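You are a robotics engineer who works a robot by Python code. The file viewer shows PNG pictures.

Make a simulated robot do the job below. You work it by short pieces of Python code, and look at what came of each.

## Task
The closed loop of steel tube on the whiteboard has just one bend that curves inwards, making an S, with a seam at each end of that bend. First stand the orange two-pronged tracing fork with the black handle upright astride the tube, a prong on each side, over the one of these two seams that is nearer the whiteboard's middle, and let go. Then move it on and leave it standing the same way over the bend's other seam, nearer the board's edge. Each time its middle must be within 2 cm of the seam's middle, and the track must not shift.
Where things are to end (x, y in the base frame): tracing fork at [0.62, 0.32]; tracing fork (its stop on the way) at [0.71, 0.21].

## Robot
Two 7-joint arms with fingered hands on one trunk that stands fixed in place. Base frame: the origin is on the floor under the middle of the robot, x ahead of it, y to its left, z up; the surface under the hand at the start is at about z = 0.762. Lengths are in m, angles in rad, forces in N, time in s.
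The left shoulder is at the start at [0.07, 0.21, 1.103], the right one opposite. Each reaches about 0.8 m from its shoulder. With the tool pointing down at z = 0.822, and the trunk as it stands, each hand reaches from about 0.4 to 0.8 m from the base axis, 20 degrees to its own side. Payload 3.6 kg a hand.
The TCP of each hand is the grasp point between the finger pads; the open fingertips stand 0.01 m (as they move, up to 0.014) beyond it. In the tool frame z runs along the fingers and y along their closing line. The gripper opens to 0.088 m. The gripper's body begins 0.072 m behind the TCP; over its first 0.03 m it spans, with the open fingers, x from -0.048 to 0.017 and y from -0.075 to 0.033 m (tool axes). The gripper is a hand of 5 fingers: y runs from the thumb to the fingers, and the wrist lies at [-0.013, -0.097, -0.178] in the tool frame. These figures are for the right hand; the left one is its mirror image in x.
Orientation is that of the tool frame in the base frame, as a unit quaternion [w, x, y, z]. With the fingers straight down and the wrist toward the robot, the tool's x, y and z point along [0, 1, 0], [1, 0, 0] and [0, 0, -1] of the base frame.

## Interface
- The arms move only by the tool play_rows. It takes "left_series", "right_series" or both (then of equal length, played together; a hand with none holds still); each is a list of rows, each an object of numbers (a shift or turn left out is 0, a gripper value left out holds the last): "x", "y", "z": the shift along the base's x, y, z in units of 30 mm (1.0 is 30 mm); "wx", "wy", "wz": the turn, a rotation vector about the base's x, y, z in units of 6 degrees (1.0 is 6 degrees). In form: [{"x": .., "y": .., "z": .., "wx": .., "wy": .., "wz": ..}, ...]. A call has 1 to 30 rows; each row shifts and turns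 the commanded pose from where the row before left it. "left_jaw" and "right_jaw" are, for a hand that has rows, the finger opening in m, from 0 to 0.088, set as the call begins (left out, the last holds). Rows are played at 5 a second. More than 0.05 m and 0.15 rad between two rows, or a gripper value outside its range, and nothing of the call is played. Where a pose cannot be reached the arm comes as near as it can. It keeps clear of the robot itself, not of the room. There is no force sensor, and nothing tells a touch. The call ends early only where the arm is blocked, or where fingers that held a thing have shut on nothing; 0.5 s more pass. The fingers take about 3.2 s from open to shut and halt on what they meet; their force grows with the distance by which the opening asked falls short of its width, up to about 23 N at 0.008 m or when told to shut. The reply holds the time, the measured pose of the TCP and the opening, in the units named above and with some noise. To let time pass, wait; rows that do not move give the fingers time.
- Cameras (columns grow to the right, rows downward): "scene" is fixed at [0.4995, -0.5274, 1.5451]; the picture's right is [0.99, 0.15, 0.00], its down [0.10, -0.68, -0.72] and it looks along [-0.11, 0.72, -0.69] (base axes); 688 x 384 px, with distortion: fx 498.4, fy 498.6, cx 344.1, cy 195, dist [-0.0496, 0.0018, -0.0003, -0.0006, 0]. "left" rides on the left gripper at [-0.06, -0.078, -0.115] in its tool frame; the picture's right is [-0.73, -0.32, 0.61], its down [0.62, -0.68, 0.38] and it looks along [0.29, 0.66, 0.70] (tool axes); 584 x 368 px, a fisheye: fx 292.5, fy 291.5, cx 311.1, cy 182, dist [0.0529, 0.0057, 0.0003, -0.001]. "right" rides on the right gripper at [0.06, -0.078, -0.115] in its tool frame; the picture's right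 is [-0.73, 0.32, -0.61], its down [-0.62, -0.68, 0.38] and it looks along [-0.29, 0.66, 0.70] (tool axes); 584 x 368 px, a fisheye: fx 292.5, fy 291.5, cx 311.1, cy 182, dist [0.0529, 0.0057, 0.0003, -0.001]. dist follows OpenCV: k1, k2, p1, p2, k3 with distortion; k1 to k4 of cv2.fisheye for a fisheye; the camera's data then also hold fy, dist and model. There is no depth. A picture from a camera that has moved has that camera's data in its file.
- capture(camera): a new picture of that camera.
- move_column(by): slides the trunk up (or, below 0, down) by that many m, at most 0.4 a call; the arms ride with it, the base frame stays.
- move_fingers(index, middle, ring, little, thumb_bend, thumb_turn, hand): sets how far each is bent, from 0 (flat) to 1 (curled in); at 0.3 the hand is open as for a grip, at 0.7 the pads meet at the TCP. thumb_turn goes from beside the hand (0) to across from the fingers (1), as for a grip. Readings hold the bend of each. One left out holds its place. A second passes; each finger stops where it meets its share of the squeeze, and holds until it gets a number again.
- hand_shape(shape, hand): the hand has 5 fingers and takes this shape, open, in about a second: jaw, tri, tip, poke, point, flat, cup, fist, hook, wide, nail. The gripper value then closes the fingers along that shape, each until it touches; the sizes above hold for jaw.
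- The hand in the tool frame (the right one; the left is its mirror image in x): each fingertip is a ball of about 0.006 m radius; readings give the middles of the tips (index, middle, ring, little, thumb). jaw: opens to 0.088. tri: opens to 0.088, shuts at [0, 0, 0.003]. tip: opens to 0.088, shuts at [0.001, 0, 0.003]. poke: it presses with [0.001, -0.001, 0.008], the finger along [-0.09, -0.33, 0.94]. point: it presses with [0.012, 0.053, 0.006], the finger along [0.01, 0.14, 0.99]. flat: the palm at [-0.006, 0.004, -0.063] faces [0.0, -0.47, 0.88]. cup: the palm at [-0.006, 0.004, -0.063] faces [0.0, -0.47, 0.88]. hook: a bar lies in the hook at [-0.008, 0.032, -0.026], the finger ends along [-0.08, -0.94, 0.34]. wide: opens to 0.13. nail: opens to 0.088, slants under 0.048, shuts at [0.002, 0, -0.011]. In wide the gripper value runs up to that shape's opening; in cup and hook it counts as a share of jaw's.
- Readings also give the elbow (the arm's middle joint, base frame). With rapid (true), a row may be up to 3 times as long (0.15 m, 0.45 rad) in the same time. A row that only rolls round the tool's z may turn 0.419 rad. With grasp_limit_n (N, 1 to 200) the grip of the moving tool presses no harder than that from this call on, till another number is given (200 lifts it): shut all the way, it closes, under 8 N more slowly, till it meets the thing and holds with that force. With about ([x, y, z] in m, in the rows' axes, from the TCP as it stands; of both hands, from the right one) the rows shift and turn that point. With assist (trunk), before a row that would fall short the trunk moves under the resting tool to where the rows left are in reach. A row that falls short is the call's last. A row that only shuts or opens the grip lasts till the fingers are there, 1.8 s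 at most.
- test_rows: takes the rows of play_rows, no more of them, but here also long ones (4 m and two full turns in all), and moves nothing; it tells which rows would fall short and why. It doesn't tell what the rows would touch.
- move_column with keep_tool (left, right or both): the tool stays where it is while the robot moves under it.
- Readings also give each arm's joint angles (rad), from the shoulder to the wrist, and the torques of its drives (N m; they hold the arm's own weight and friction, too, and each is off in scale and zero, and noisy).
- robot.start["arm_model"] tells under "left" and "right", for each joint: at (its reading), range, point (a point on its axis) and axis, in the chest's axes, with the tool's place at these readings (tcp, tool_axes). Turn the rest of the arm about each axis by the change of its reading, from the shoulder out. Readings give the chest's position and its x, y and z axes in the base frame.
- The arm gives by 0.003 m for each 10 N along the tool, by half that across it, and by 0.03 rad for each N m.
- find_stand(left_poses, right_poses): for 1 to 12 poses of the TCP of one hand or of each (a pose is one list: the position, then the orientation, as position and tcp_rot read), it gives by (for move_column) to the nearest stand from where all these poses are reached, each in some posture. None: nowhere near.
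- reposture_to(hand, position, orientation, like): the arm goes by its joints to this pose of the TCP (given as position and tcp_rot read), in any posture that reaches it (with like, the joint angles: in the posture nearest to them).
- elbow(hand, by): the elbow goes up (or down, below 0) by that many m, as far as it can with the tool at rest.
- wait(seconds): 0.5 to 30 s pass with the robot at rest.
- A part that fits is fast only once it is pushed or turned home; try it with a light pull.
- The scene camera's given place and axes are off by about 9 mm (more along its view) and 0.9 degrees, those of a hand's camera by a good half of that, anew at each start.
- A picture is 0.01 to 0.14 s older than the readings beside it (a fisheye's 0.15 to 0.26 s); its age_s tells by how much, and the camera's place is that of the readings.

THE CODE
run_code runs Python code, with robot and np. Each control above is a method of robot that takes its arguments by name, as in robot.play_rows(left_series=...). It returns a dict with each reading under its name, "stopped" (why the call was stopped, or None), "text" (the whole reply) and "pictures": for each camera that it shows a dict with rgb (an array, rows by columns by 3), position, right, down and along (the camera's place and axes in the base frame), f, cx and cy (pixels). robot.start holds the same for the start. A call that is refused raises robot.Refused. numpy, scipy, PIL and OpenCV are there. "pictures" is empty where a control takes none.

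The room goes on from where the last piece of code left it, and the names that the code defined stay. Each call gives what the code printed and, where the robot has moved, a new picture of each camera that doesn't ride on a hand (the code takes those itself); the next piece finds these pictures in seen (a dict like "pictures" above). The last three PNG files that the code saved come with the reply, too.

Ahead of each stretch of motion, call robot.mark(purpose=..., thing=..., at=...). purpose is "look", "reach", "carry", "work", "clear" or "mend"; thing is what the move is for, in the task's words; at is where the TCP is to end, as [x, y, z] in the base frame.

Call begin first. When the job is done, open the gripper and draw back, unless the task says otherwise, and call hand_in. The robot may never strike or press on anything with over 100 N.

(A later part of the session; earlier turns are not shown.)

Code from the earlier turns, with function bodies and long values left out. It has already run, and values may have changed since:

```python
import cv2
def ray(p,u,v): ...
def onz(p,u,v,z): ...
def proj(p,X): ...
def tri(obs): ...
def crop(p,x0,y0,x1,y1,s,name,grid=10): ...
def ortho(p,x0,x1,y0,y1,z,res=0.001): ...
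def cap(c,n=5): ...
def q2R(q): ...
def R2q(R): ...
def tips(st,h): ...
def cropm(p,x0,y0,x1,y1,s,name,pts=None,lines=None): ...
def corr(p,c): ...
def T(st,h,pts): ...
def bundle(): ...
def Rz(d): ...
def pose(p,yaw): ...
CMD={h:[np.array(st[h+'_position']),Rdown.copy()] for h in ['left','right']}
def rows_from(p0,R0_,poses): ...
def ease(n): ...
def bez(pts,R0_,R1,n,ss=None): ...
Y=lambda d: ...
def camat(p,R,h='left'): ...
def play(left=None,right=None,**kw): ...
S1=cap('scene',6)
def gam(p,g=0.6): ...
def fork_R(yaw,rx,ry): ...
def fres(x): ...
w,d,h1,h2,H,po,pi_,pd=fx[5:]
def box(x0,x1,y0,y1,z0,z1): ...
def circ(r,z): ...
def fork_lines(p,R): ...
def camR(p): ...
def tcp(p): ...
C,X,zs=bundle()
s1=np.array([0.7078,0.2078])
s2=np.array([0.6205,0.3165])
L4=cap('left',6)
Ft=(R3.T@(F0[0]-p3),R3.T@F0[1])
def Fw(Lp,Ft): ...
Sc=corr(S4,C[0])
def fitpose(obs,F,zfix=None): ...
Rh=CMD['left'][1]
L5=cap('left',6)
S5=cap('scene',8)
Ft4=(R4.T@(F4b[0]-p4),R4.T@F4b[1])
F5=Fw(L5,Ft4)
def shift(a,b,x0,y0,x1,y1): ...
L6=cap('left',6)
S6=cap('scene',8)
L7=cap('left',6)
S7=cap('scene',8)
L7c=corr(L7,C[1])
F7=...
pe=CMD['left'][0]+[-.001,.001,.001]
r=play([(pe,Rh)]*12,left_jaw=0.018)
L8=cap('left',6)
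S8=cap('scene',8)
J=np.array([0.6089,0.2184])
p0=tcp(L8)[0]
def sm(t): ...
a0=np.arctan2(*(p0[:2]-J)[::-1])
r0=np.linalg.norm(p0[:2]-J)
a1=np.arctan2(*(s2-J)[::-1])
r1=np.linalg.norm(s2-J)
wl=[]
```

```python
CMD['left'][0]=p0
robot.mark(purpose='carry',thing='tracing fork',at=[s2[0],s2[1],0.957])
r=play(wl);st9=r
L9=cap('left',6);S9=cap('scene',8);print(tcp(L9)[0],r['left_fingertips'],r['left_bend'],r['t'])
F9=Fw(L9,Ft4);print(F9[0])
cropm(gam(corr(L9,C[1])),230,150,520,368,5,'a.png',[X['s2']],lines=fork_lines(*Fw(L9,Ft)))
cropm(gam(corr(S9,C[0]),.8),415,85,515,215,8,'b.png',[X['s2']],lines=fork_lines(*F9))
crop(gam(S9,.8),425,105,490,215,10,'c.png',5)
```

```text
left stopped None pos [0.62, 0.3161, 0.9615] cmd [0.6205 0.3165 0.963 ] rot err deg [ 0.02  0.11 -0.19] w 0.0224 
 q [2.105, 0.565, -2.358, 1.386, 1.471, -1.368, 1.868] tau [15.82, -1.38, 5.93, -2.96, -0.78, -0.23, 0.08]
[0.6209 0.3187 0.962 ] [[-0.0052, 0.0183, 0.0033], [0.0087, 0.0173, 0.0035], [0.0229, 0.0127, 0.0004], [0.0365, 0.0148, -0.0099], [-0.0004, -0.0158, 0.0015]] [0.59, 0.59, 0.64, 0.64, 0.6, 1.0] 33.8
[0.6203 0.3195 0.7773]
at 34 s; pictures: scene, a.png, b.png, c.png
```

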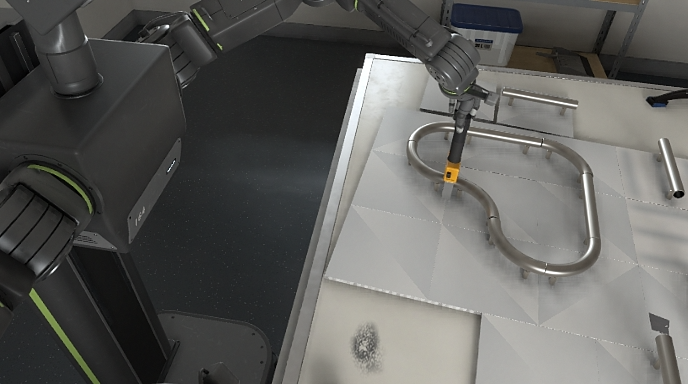

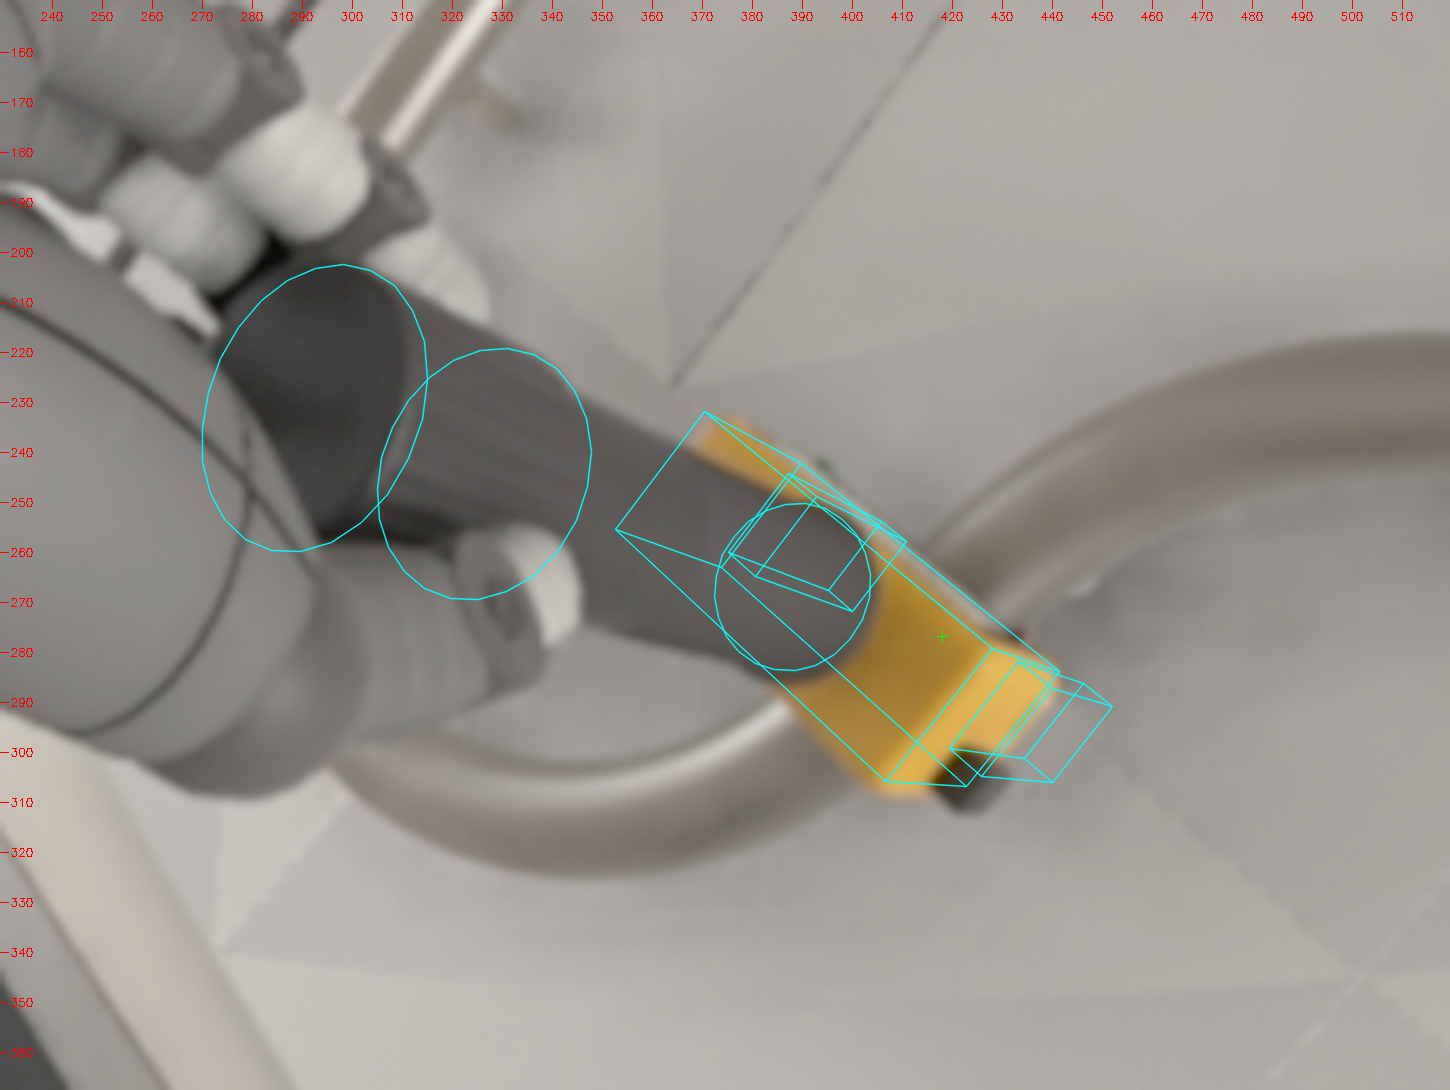

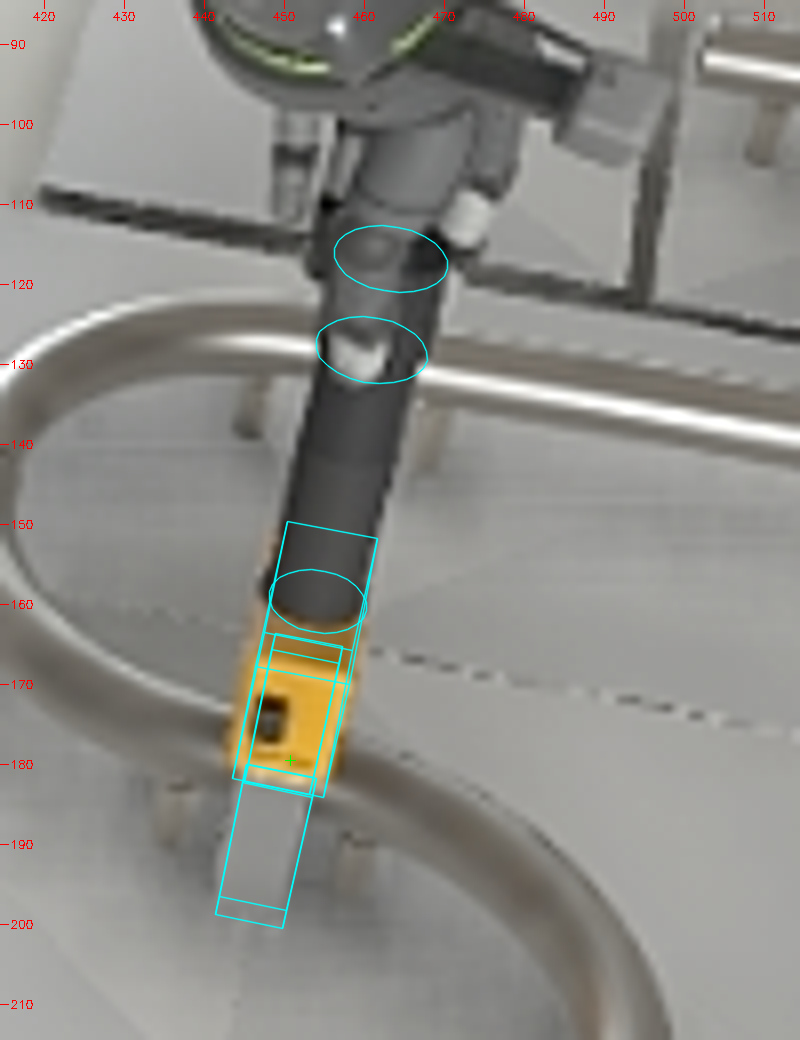

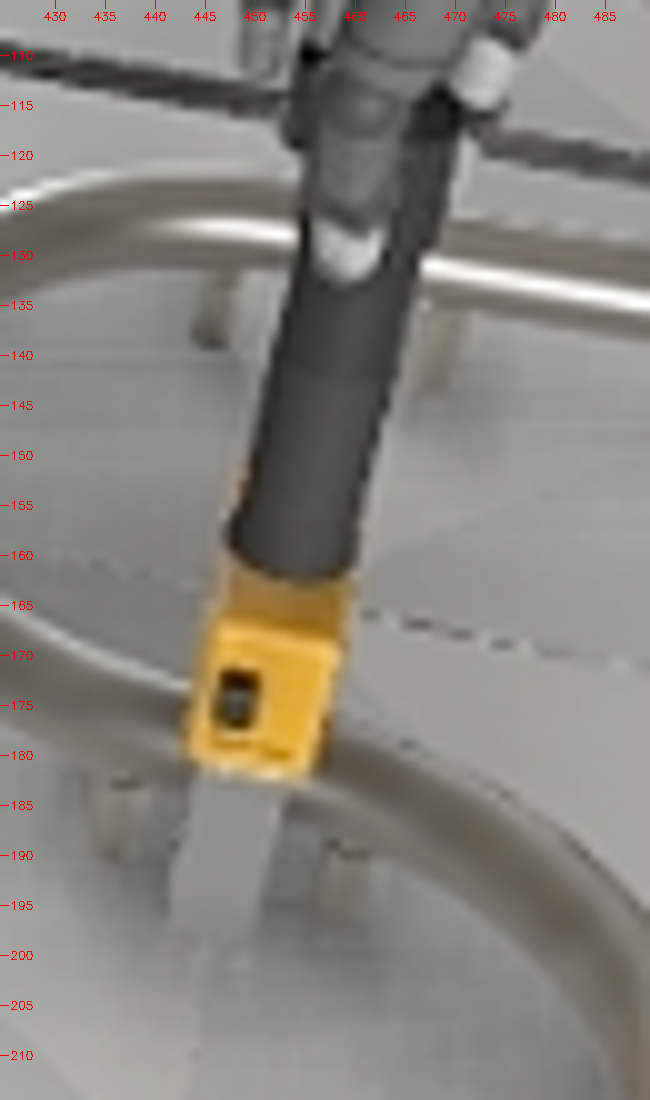

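```python
Rh=CMD['left'][1];p0=CMD['left'][0]
pe=p0+[0,-0.0015,-0.0065]
robot.mark(purpose='carry',thing='tracing fork',at=pe.tolist())
r=play(bez([p0,p0+[0,-.0015,-.001],pe],Rh,Rh,5));st10=r
L10=cap('left',6);S10=cap('scene',8);print(tcp(L10)[0],r['left_fingertips'],r['left_bend'],r['t'])
print('scene body',shift(S9,S10,444,158,459,181),'hand',shift(S9,S10,440,55,478,95))
print('left cap',shift(L9,L10,290,205,345,255),'body',shift(L9,L10,392,268,432,306))
cropm(gam(corr(L10,C[1])),230,150,520,368,4,'a.png',[X['s2']],lines=fork_lines(*Fw(L10,Ft)))
cropm(gam(corr(S10,C[0]),.8),415,85,515,215,8,'b.png',[X['s2']],lines=fork_lines([s2[0],s2[1],.7738],Rz(83.7)))
```

```text
left stopped None pos [0.6204, 0.315, 0.9535] cmd [0.6205 0.315  0.9565] rot err deg [ 0.02  0.11 -0.19] w 0.023 
 q [2.093, 0.564, -2.358, 1.386, 1.464, -1.361, 1.876] tau [15.59, -2.41, 5.98, -3.4, -0.79, -0.16, 0.07]
[0.6208 0.3169 0.9545] [[-0.0042, 0.0166, 0.003], [0.0087, 0.0173, 0.0035], [0.0229, 0.0127, 0.0004], [0.0365, 0.0148, -0.0099], [-0.0005, -0.016, 0.0018]] [0.6, 0.59, 0.64, 0.64, 0.59, 1.0] 35.3
scene body (array([-0.02,  2.34]), 0.973) hand (array([-0.5 ,  3.25]), 0.92)
left cap (array([ 0.46, -0.22]), 0.998) body (array([ 0.37, -0.86]), 0.995)
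at 35 s; pictures: scene, a.png, b.png
```

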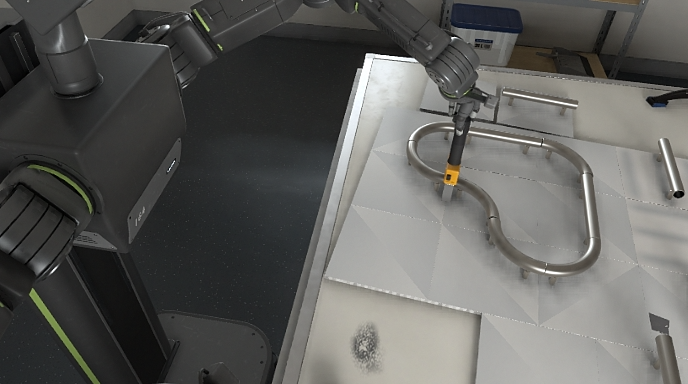

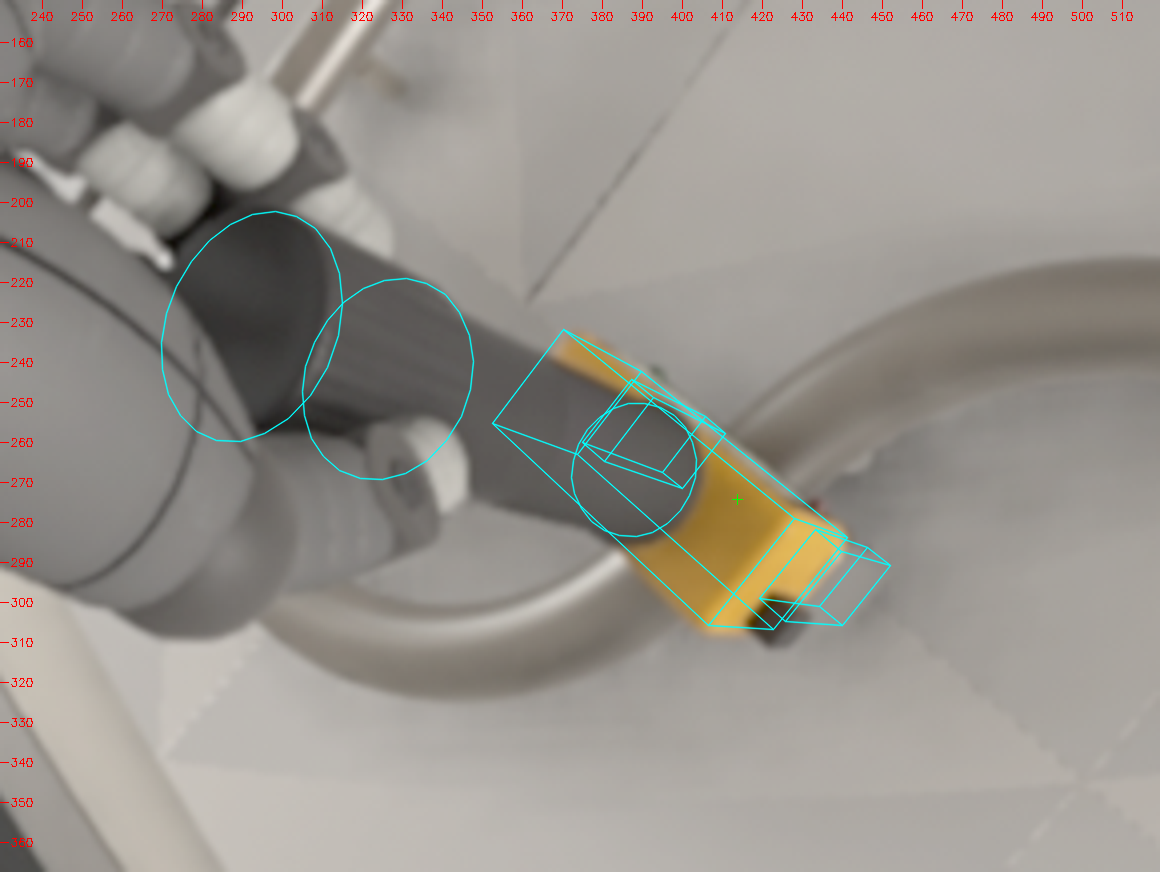

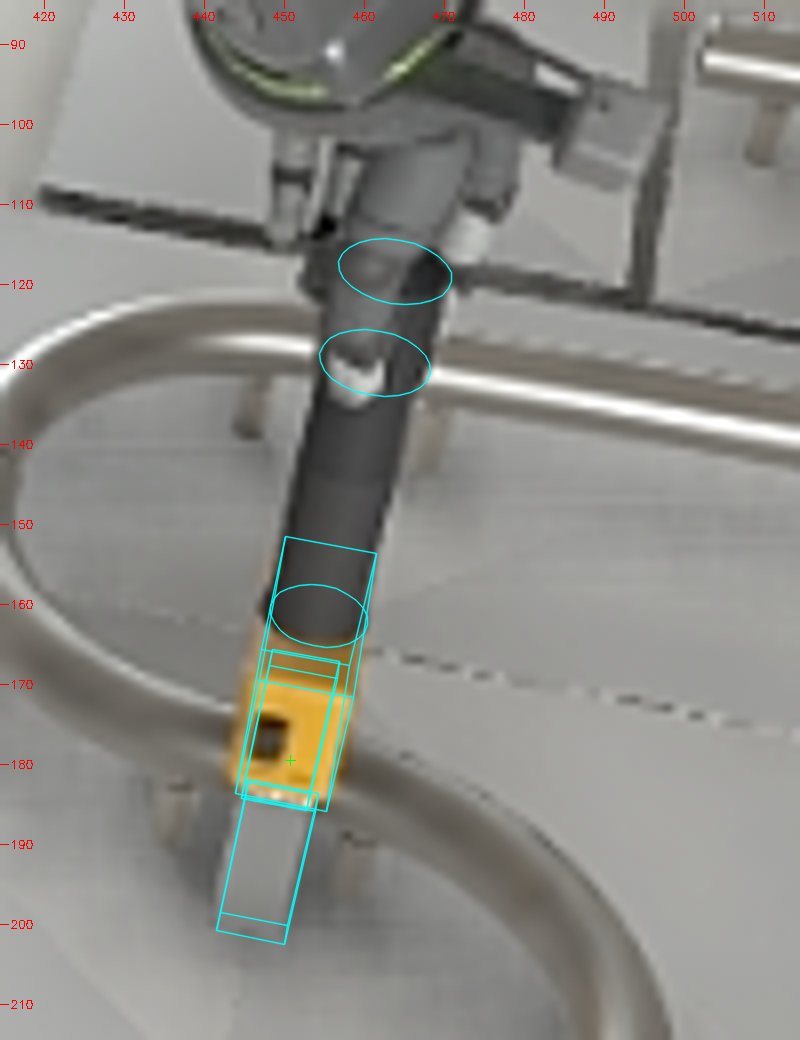

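```python
pe=CMD['left'][0]
robot.mark(purpose='clear',thing='tracing fork',at=pe.tolist())
r=play([(pe,Rh)]*7,left_jaw=0.065)
L11=cap('left',6);S11=cap('scene',8);print(tcp(L11)[0],r['left_fingertips'],r['t'])
print('scene body',shift(S10,S11,444,160,459,183))
cropm(gam(corr(L11,C[1])),230,150,520,368,5,'a.png',[X['s2']],lines=fork_lines(*Fw(L11,Ft)))
cropm(gam(corr(S11,C[0]),.8),415,85,515,215,8,'b.png',[X['s2']],lines=fork_lines([s2[0],s2[1],.7738],Rz(83.7)))
p0=CMD['left'][0]
pr=np.array([.50,.29,1.03])
wl=bez([p0,p0+[0,0,.07],p0+[0,0,.085],p0+[-.03,-.01,.085],pr],Rh,Rh,16)
wl=[(p,Y(65.7-40*sm((i+1-5)/11))) for i,(p,_) in enumerate(wl)]
print(np.array([p for p,_ in wl]))
print(robot.test_rows(left_series=rows_from(p0,Rh,wl))['text'])
```

```text
left stopped None pos [0.6206, 0.3151, 0.9538] cmd [0.6205 0.315  0.9565] rot err deg [ 0.02  0.11 -0.19] w 0.0632 
 q [2.091, 0.564, -2.358, 1.382, 1.464, -1.361, 1.874] tau [14.8, -1.68, 5.62, -2.88, -0.54, -0.19, 0.03]
[0.6209 0.3169 0.955 ] [[-0.0046, 0.0381, 0.0035], [0.01, 0.0375, 0.0032], [0.0232, 0.0393, 0.0002], [0.0364, 0.0402, -0.0118], [-0.0003, -0.0389, 0.0026]] 38.1
scene body (array([-0.18,  1.  ]), 0.984)
[[0.6205 0.315  0.9592]
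 [0.6205 0.315  0.9667]
 [0.6204 0.315  0.9778]
 [0.6201 0.3149 0.9909]
 [0.6192 0.3146 1.0041]
 [0.617  0.314  1.0159]
 [0.6127 0.3128 1.0252]
 [0.6055 0.3109 1.0317]
 [0.5948 0.3084 1.0355]
 [0.5807 0.3052 1.0369]
 [0.5639 0.3017 1.0366]
 [0.5456 0.2981 1.0352]
 [0.528  0.2948 1.0334]
 [0.5133 0.2922 1.0316]
 [0.5034 0.2906 1.0304]
 [0.5    0.29   1.03  ]]
every row is in reach
left fingertips at the last pose, as now bent (base frame): [[0.537, 0.303, 1.026], [0.53, 0.316, 1.026], [0.525, 0.328, 1.029], [0.521, 0.34, 1.041], [0.465, 0.274, 1.027]]
at 38 s; pictures: scene, a.png, b.png
```

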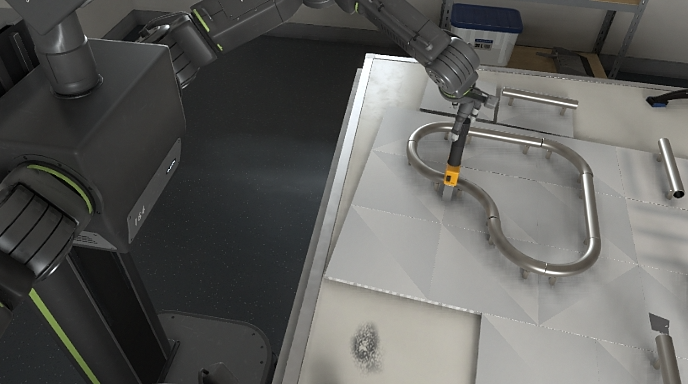

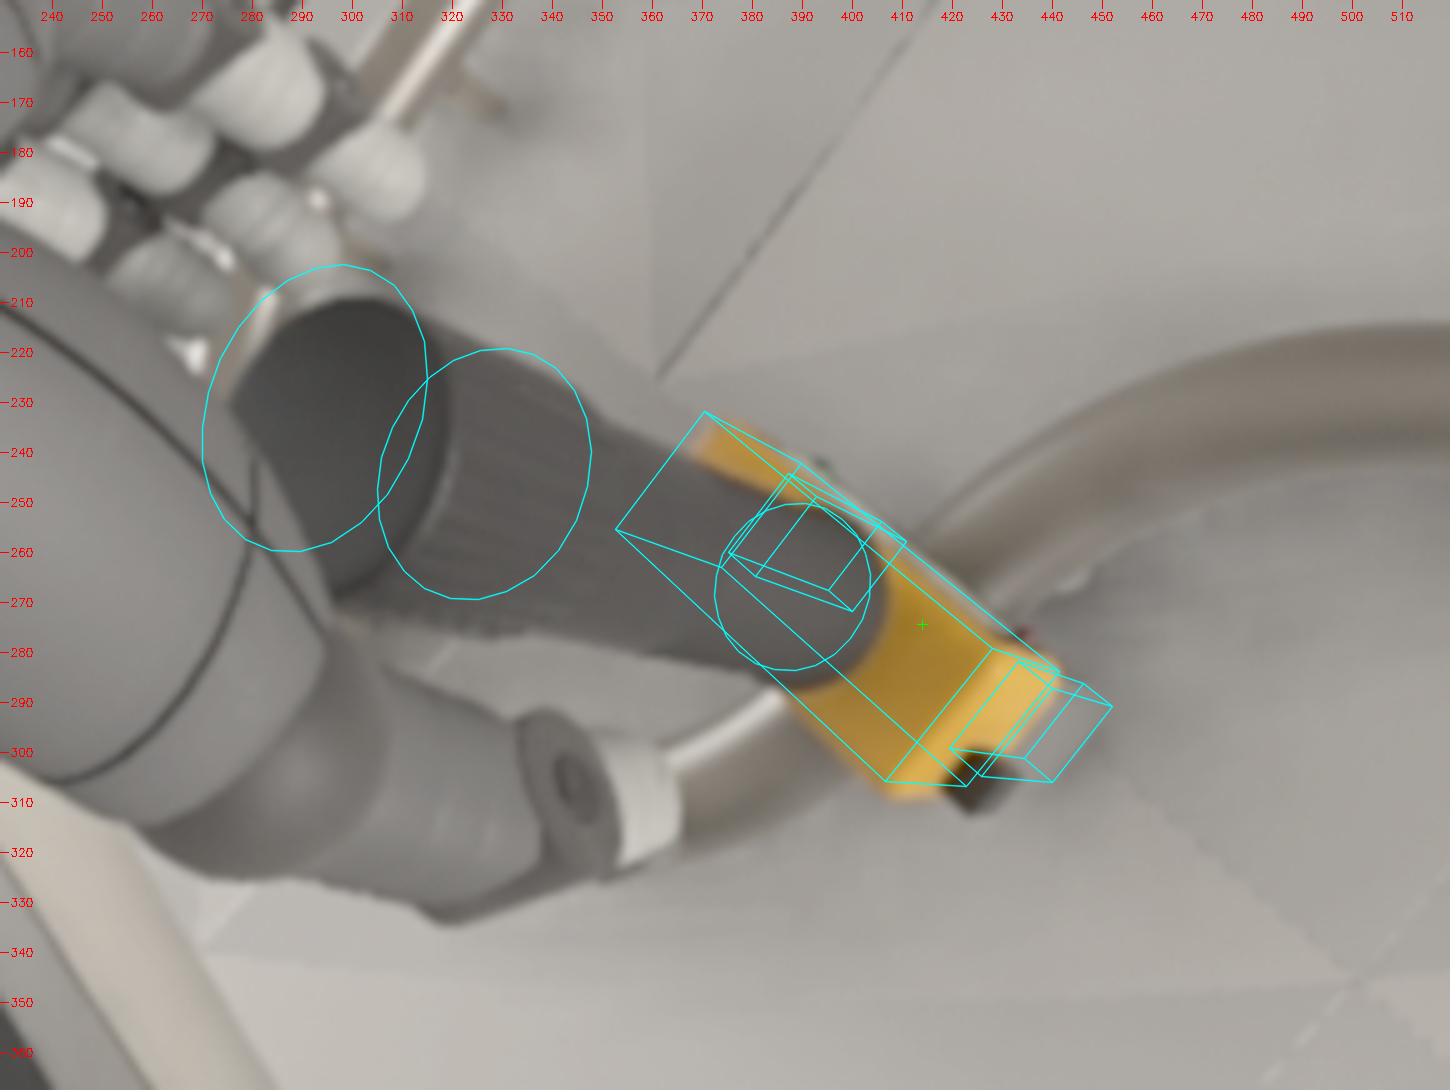

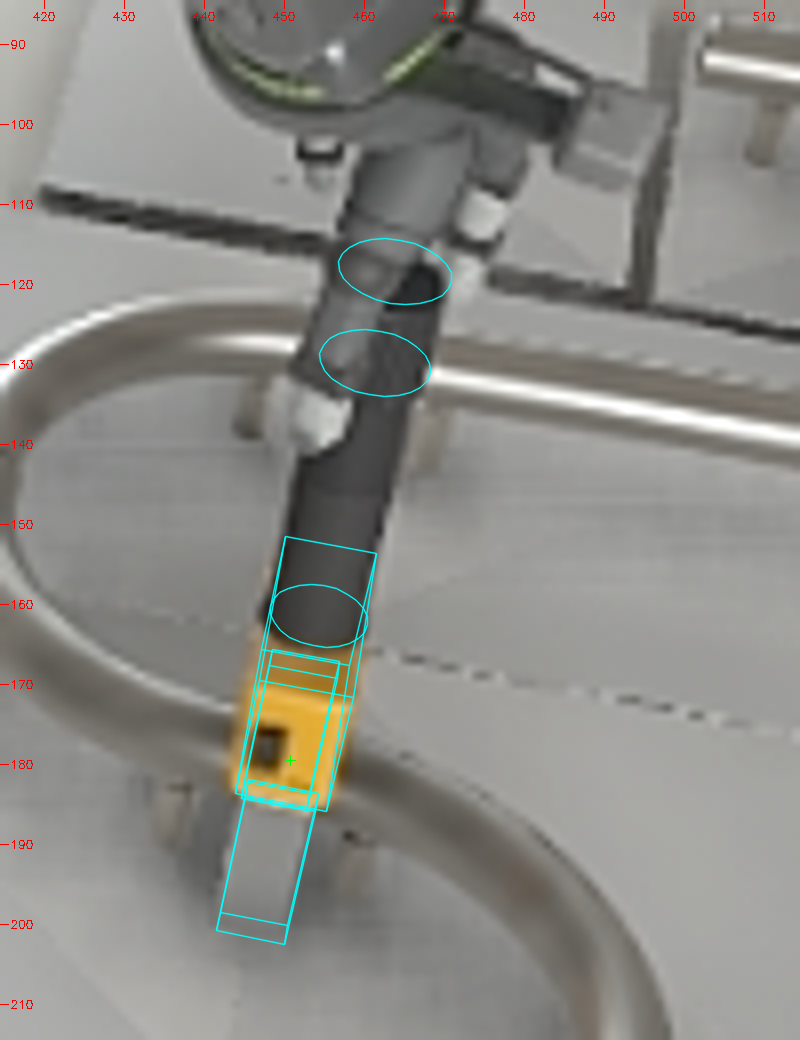

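```python
robot.mark(purpose='clear',thing='tracing fork',at=pr.tolist())
r=play(wl,left_jaw=0.088)
L12=cap('left',6);S12=cap('scene',8)
print('fork since release',shift(S11,S12,444,160,459,183))
for n,b in {'seam1':(482,205,505,235),'near':(520,255,570,290),'far':(525,130,565,162),'left':(402,125,430,160),'right':(575,160,602,195)}.items(): print(n,shift(S1,S12,*b))
Fe=([s2[0],s2[1],.7738],Rz(83.7))
cropm(gam(corr(L12,C[1]),.8),230,60,500,340,4,'a.png',[X['s2']],lines=fork_lines(*Fe))
crop(gam(L12,.8),230,60,500,340,4,'b.png')
crop(S12,380,90,620,300,5,'c.png')
```

```text
left stopped None pos [0.4995, 0.2916, 1.0294] cmd [0.5  0.29 1.03] rot err deg [ 0.29 -0.18  0.13] w 0.0824 
 q [2.543, 0.998, -2.388, 2.079, 1.356, -1.272, 1.443] tau [9.5, -4.76, 6.66, -2.41, -0.48, -0.04, -0.01]
fork since release (array([-0.01, -0.01]), 1.0)
seam1 (array([0.02, 0.04]), 0.965)
near (array([0.01, 0.  ]), 0.999)
far (array([0., 0.]), 1.0)
left (array([ 0.  , -0.02]), 0.996)
right (array([-0.  ,  0.01]), 1.0)
at 42 s; pictures: scene, a.png, b.png, c.png
```

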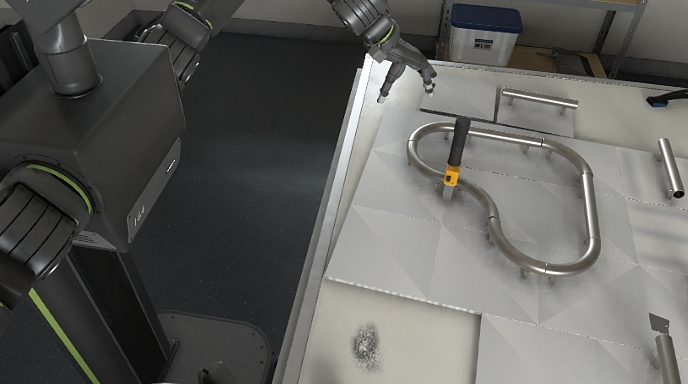

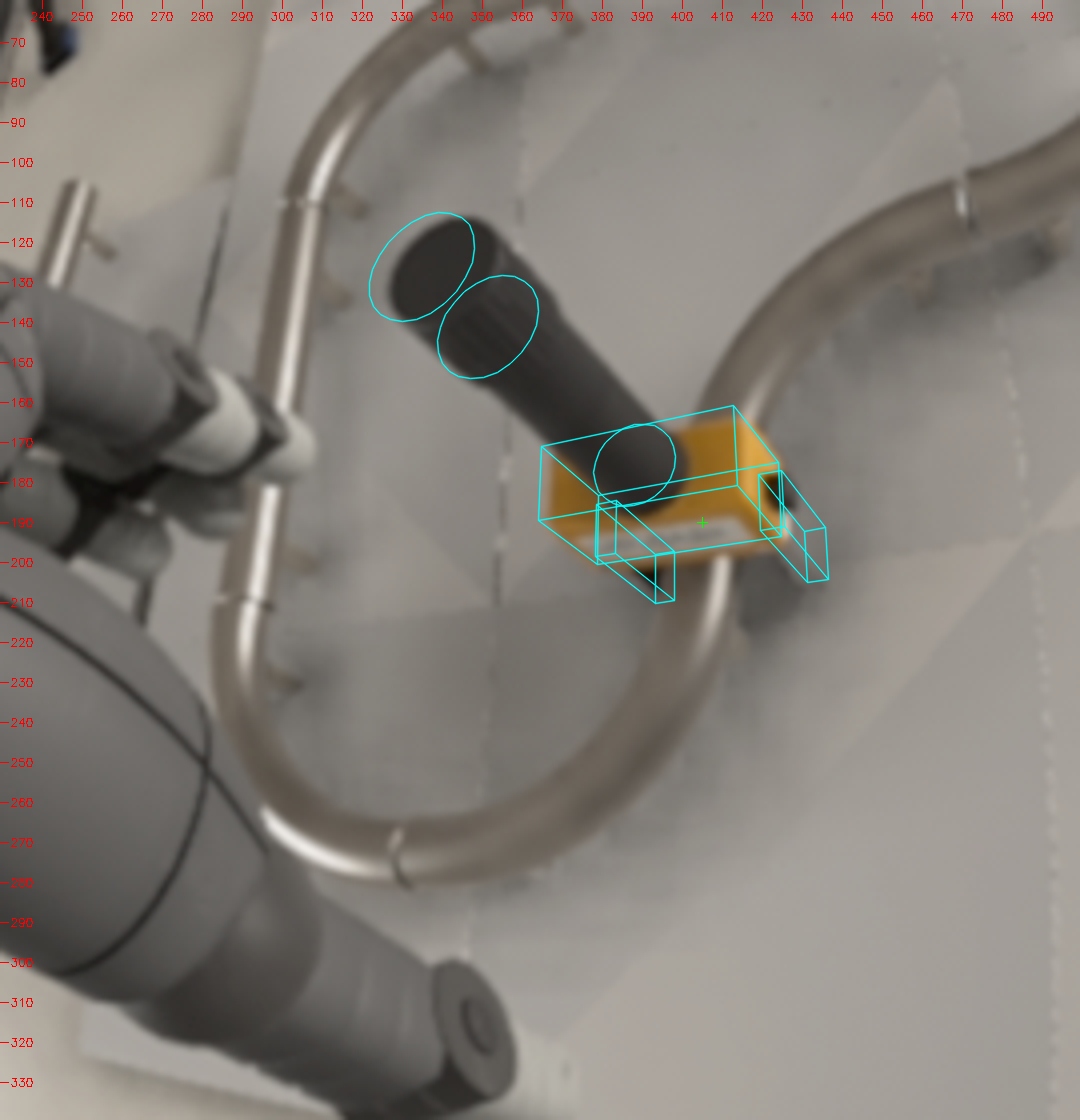

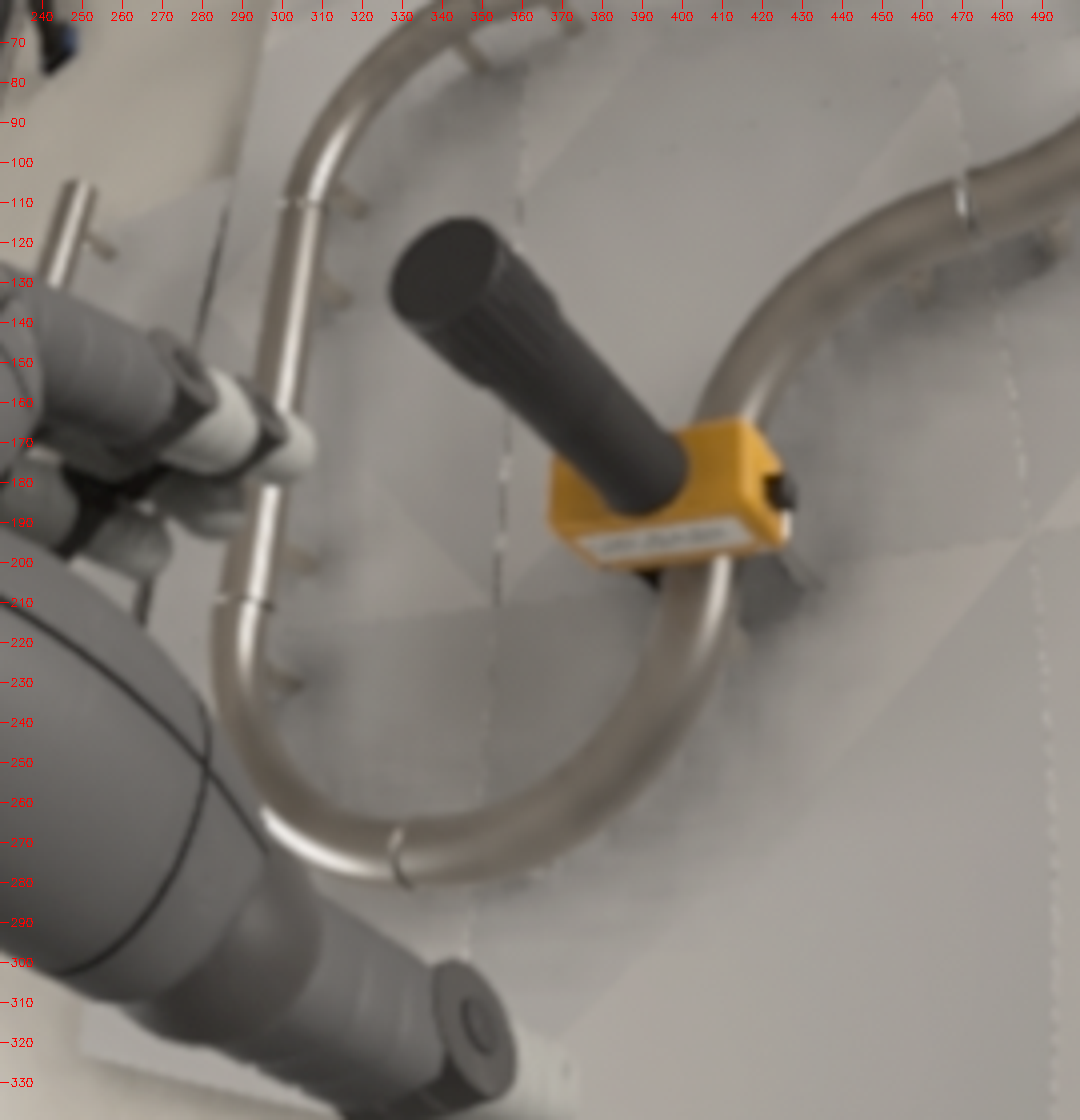

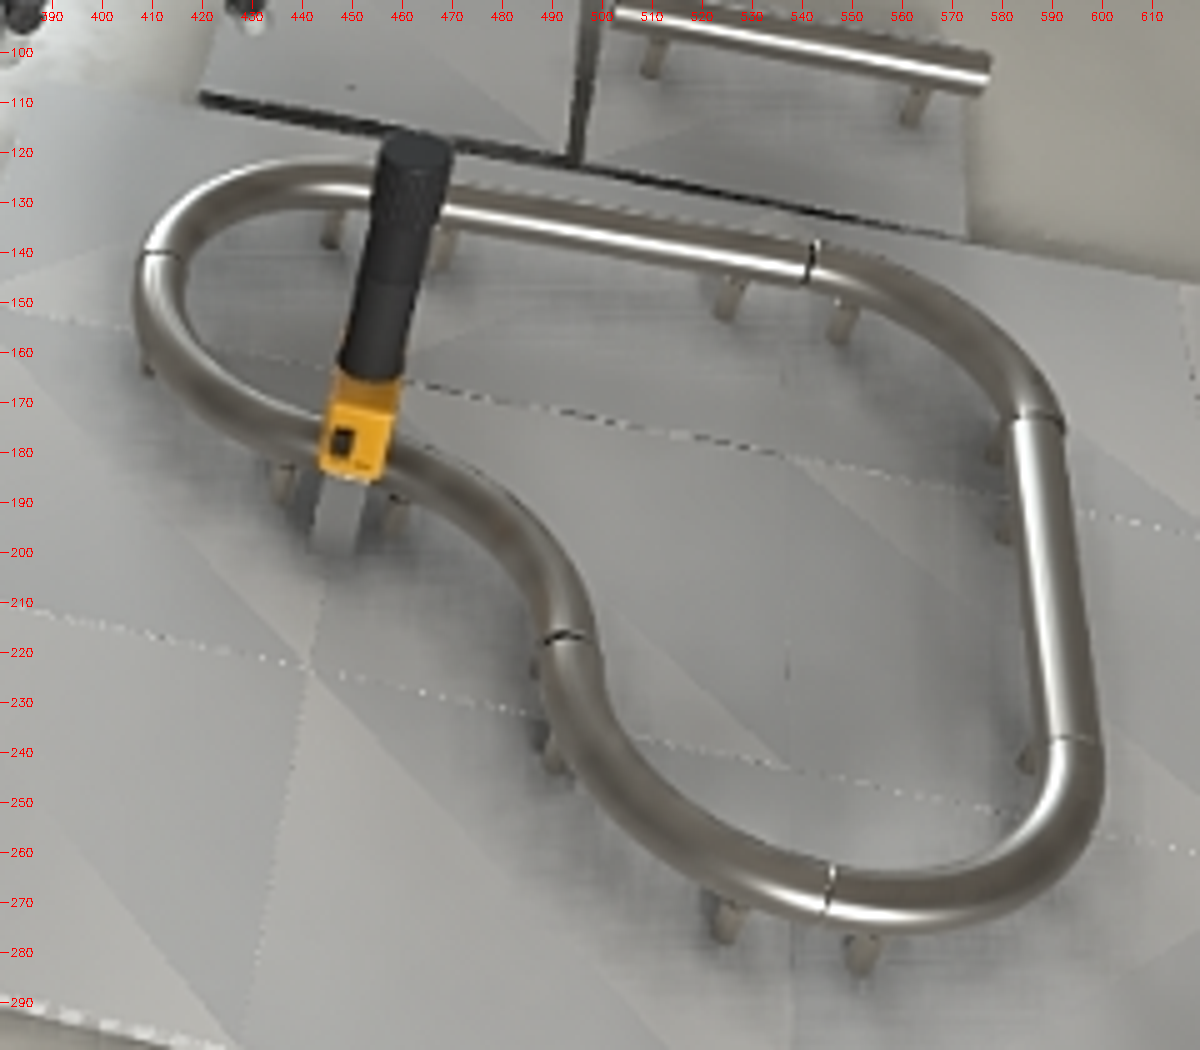

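Request:
hand_in()

```text
Handed in.
```

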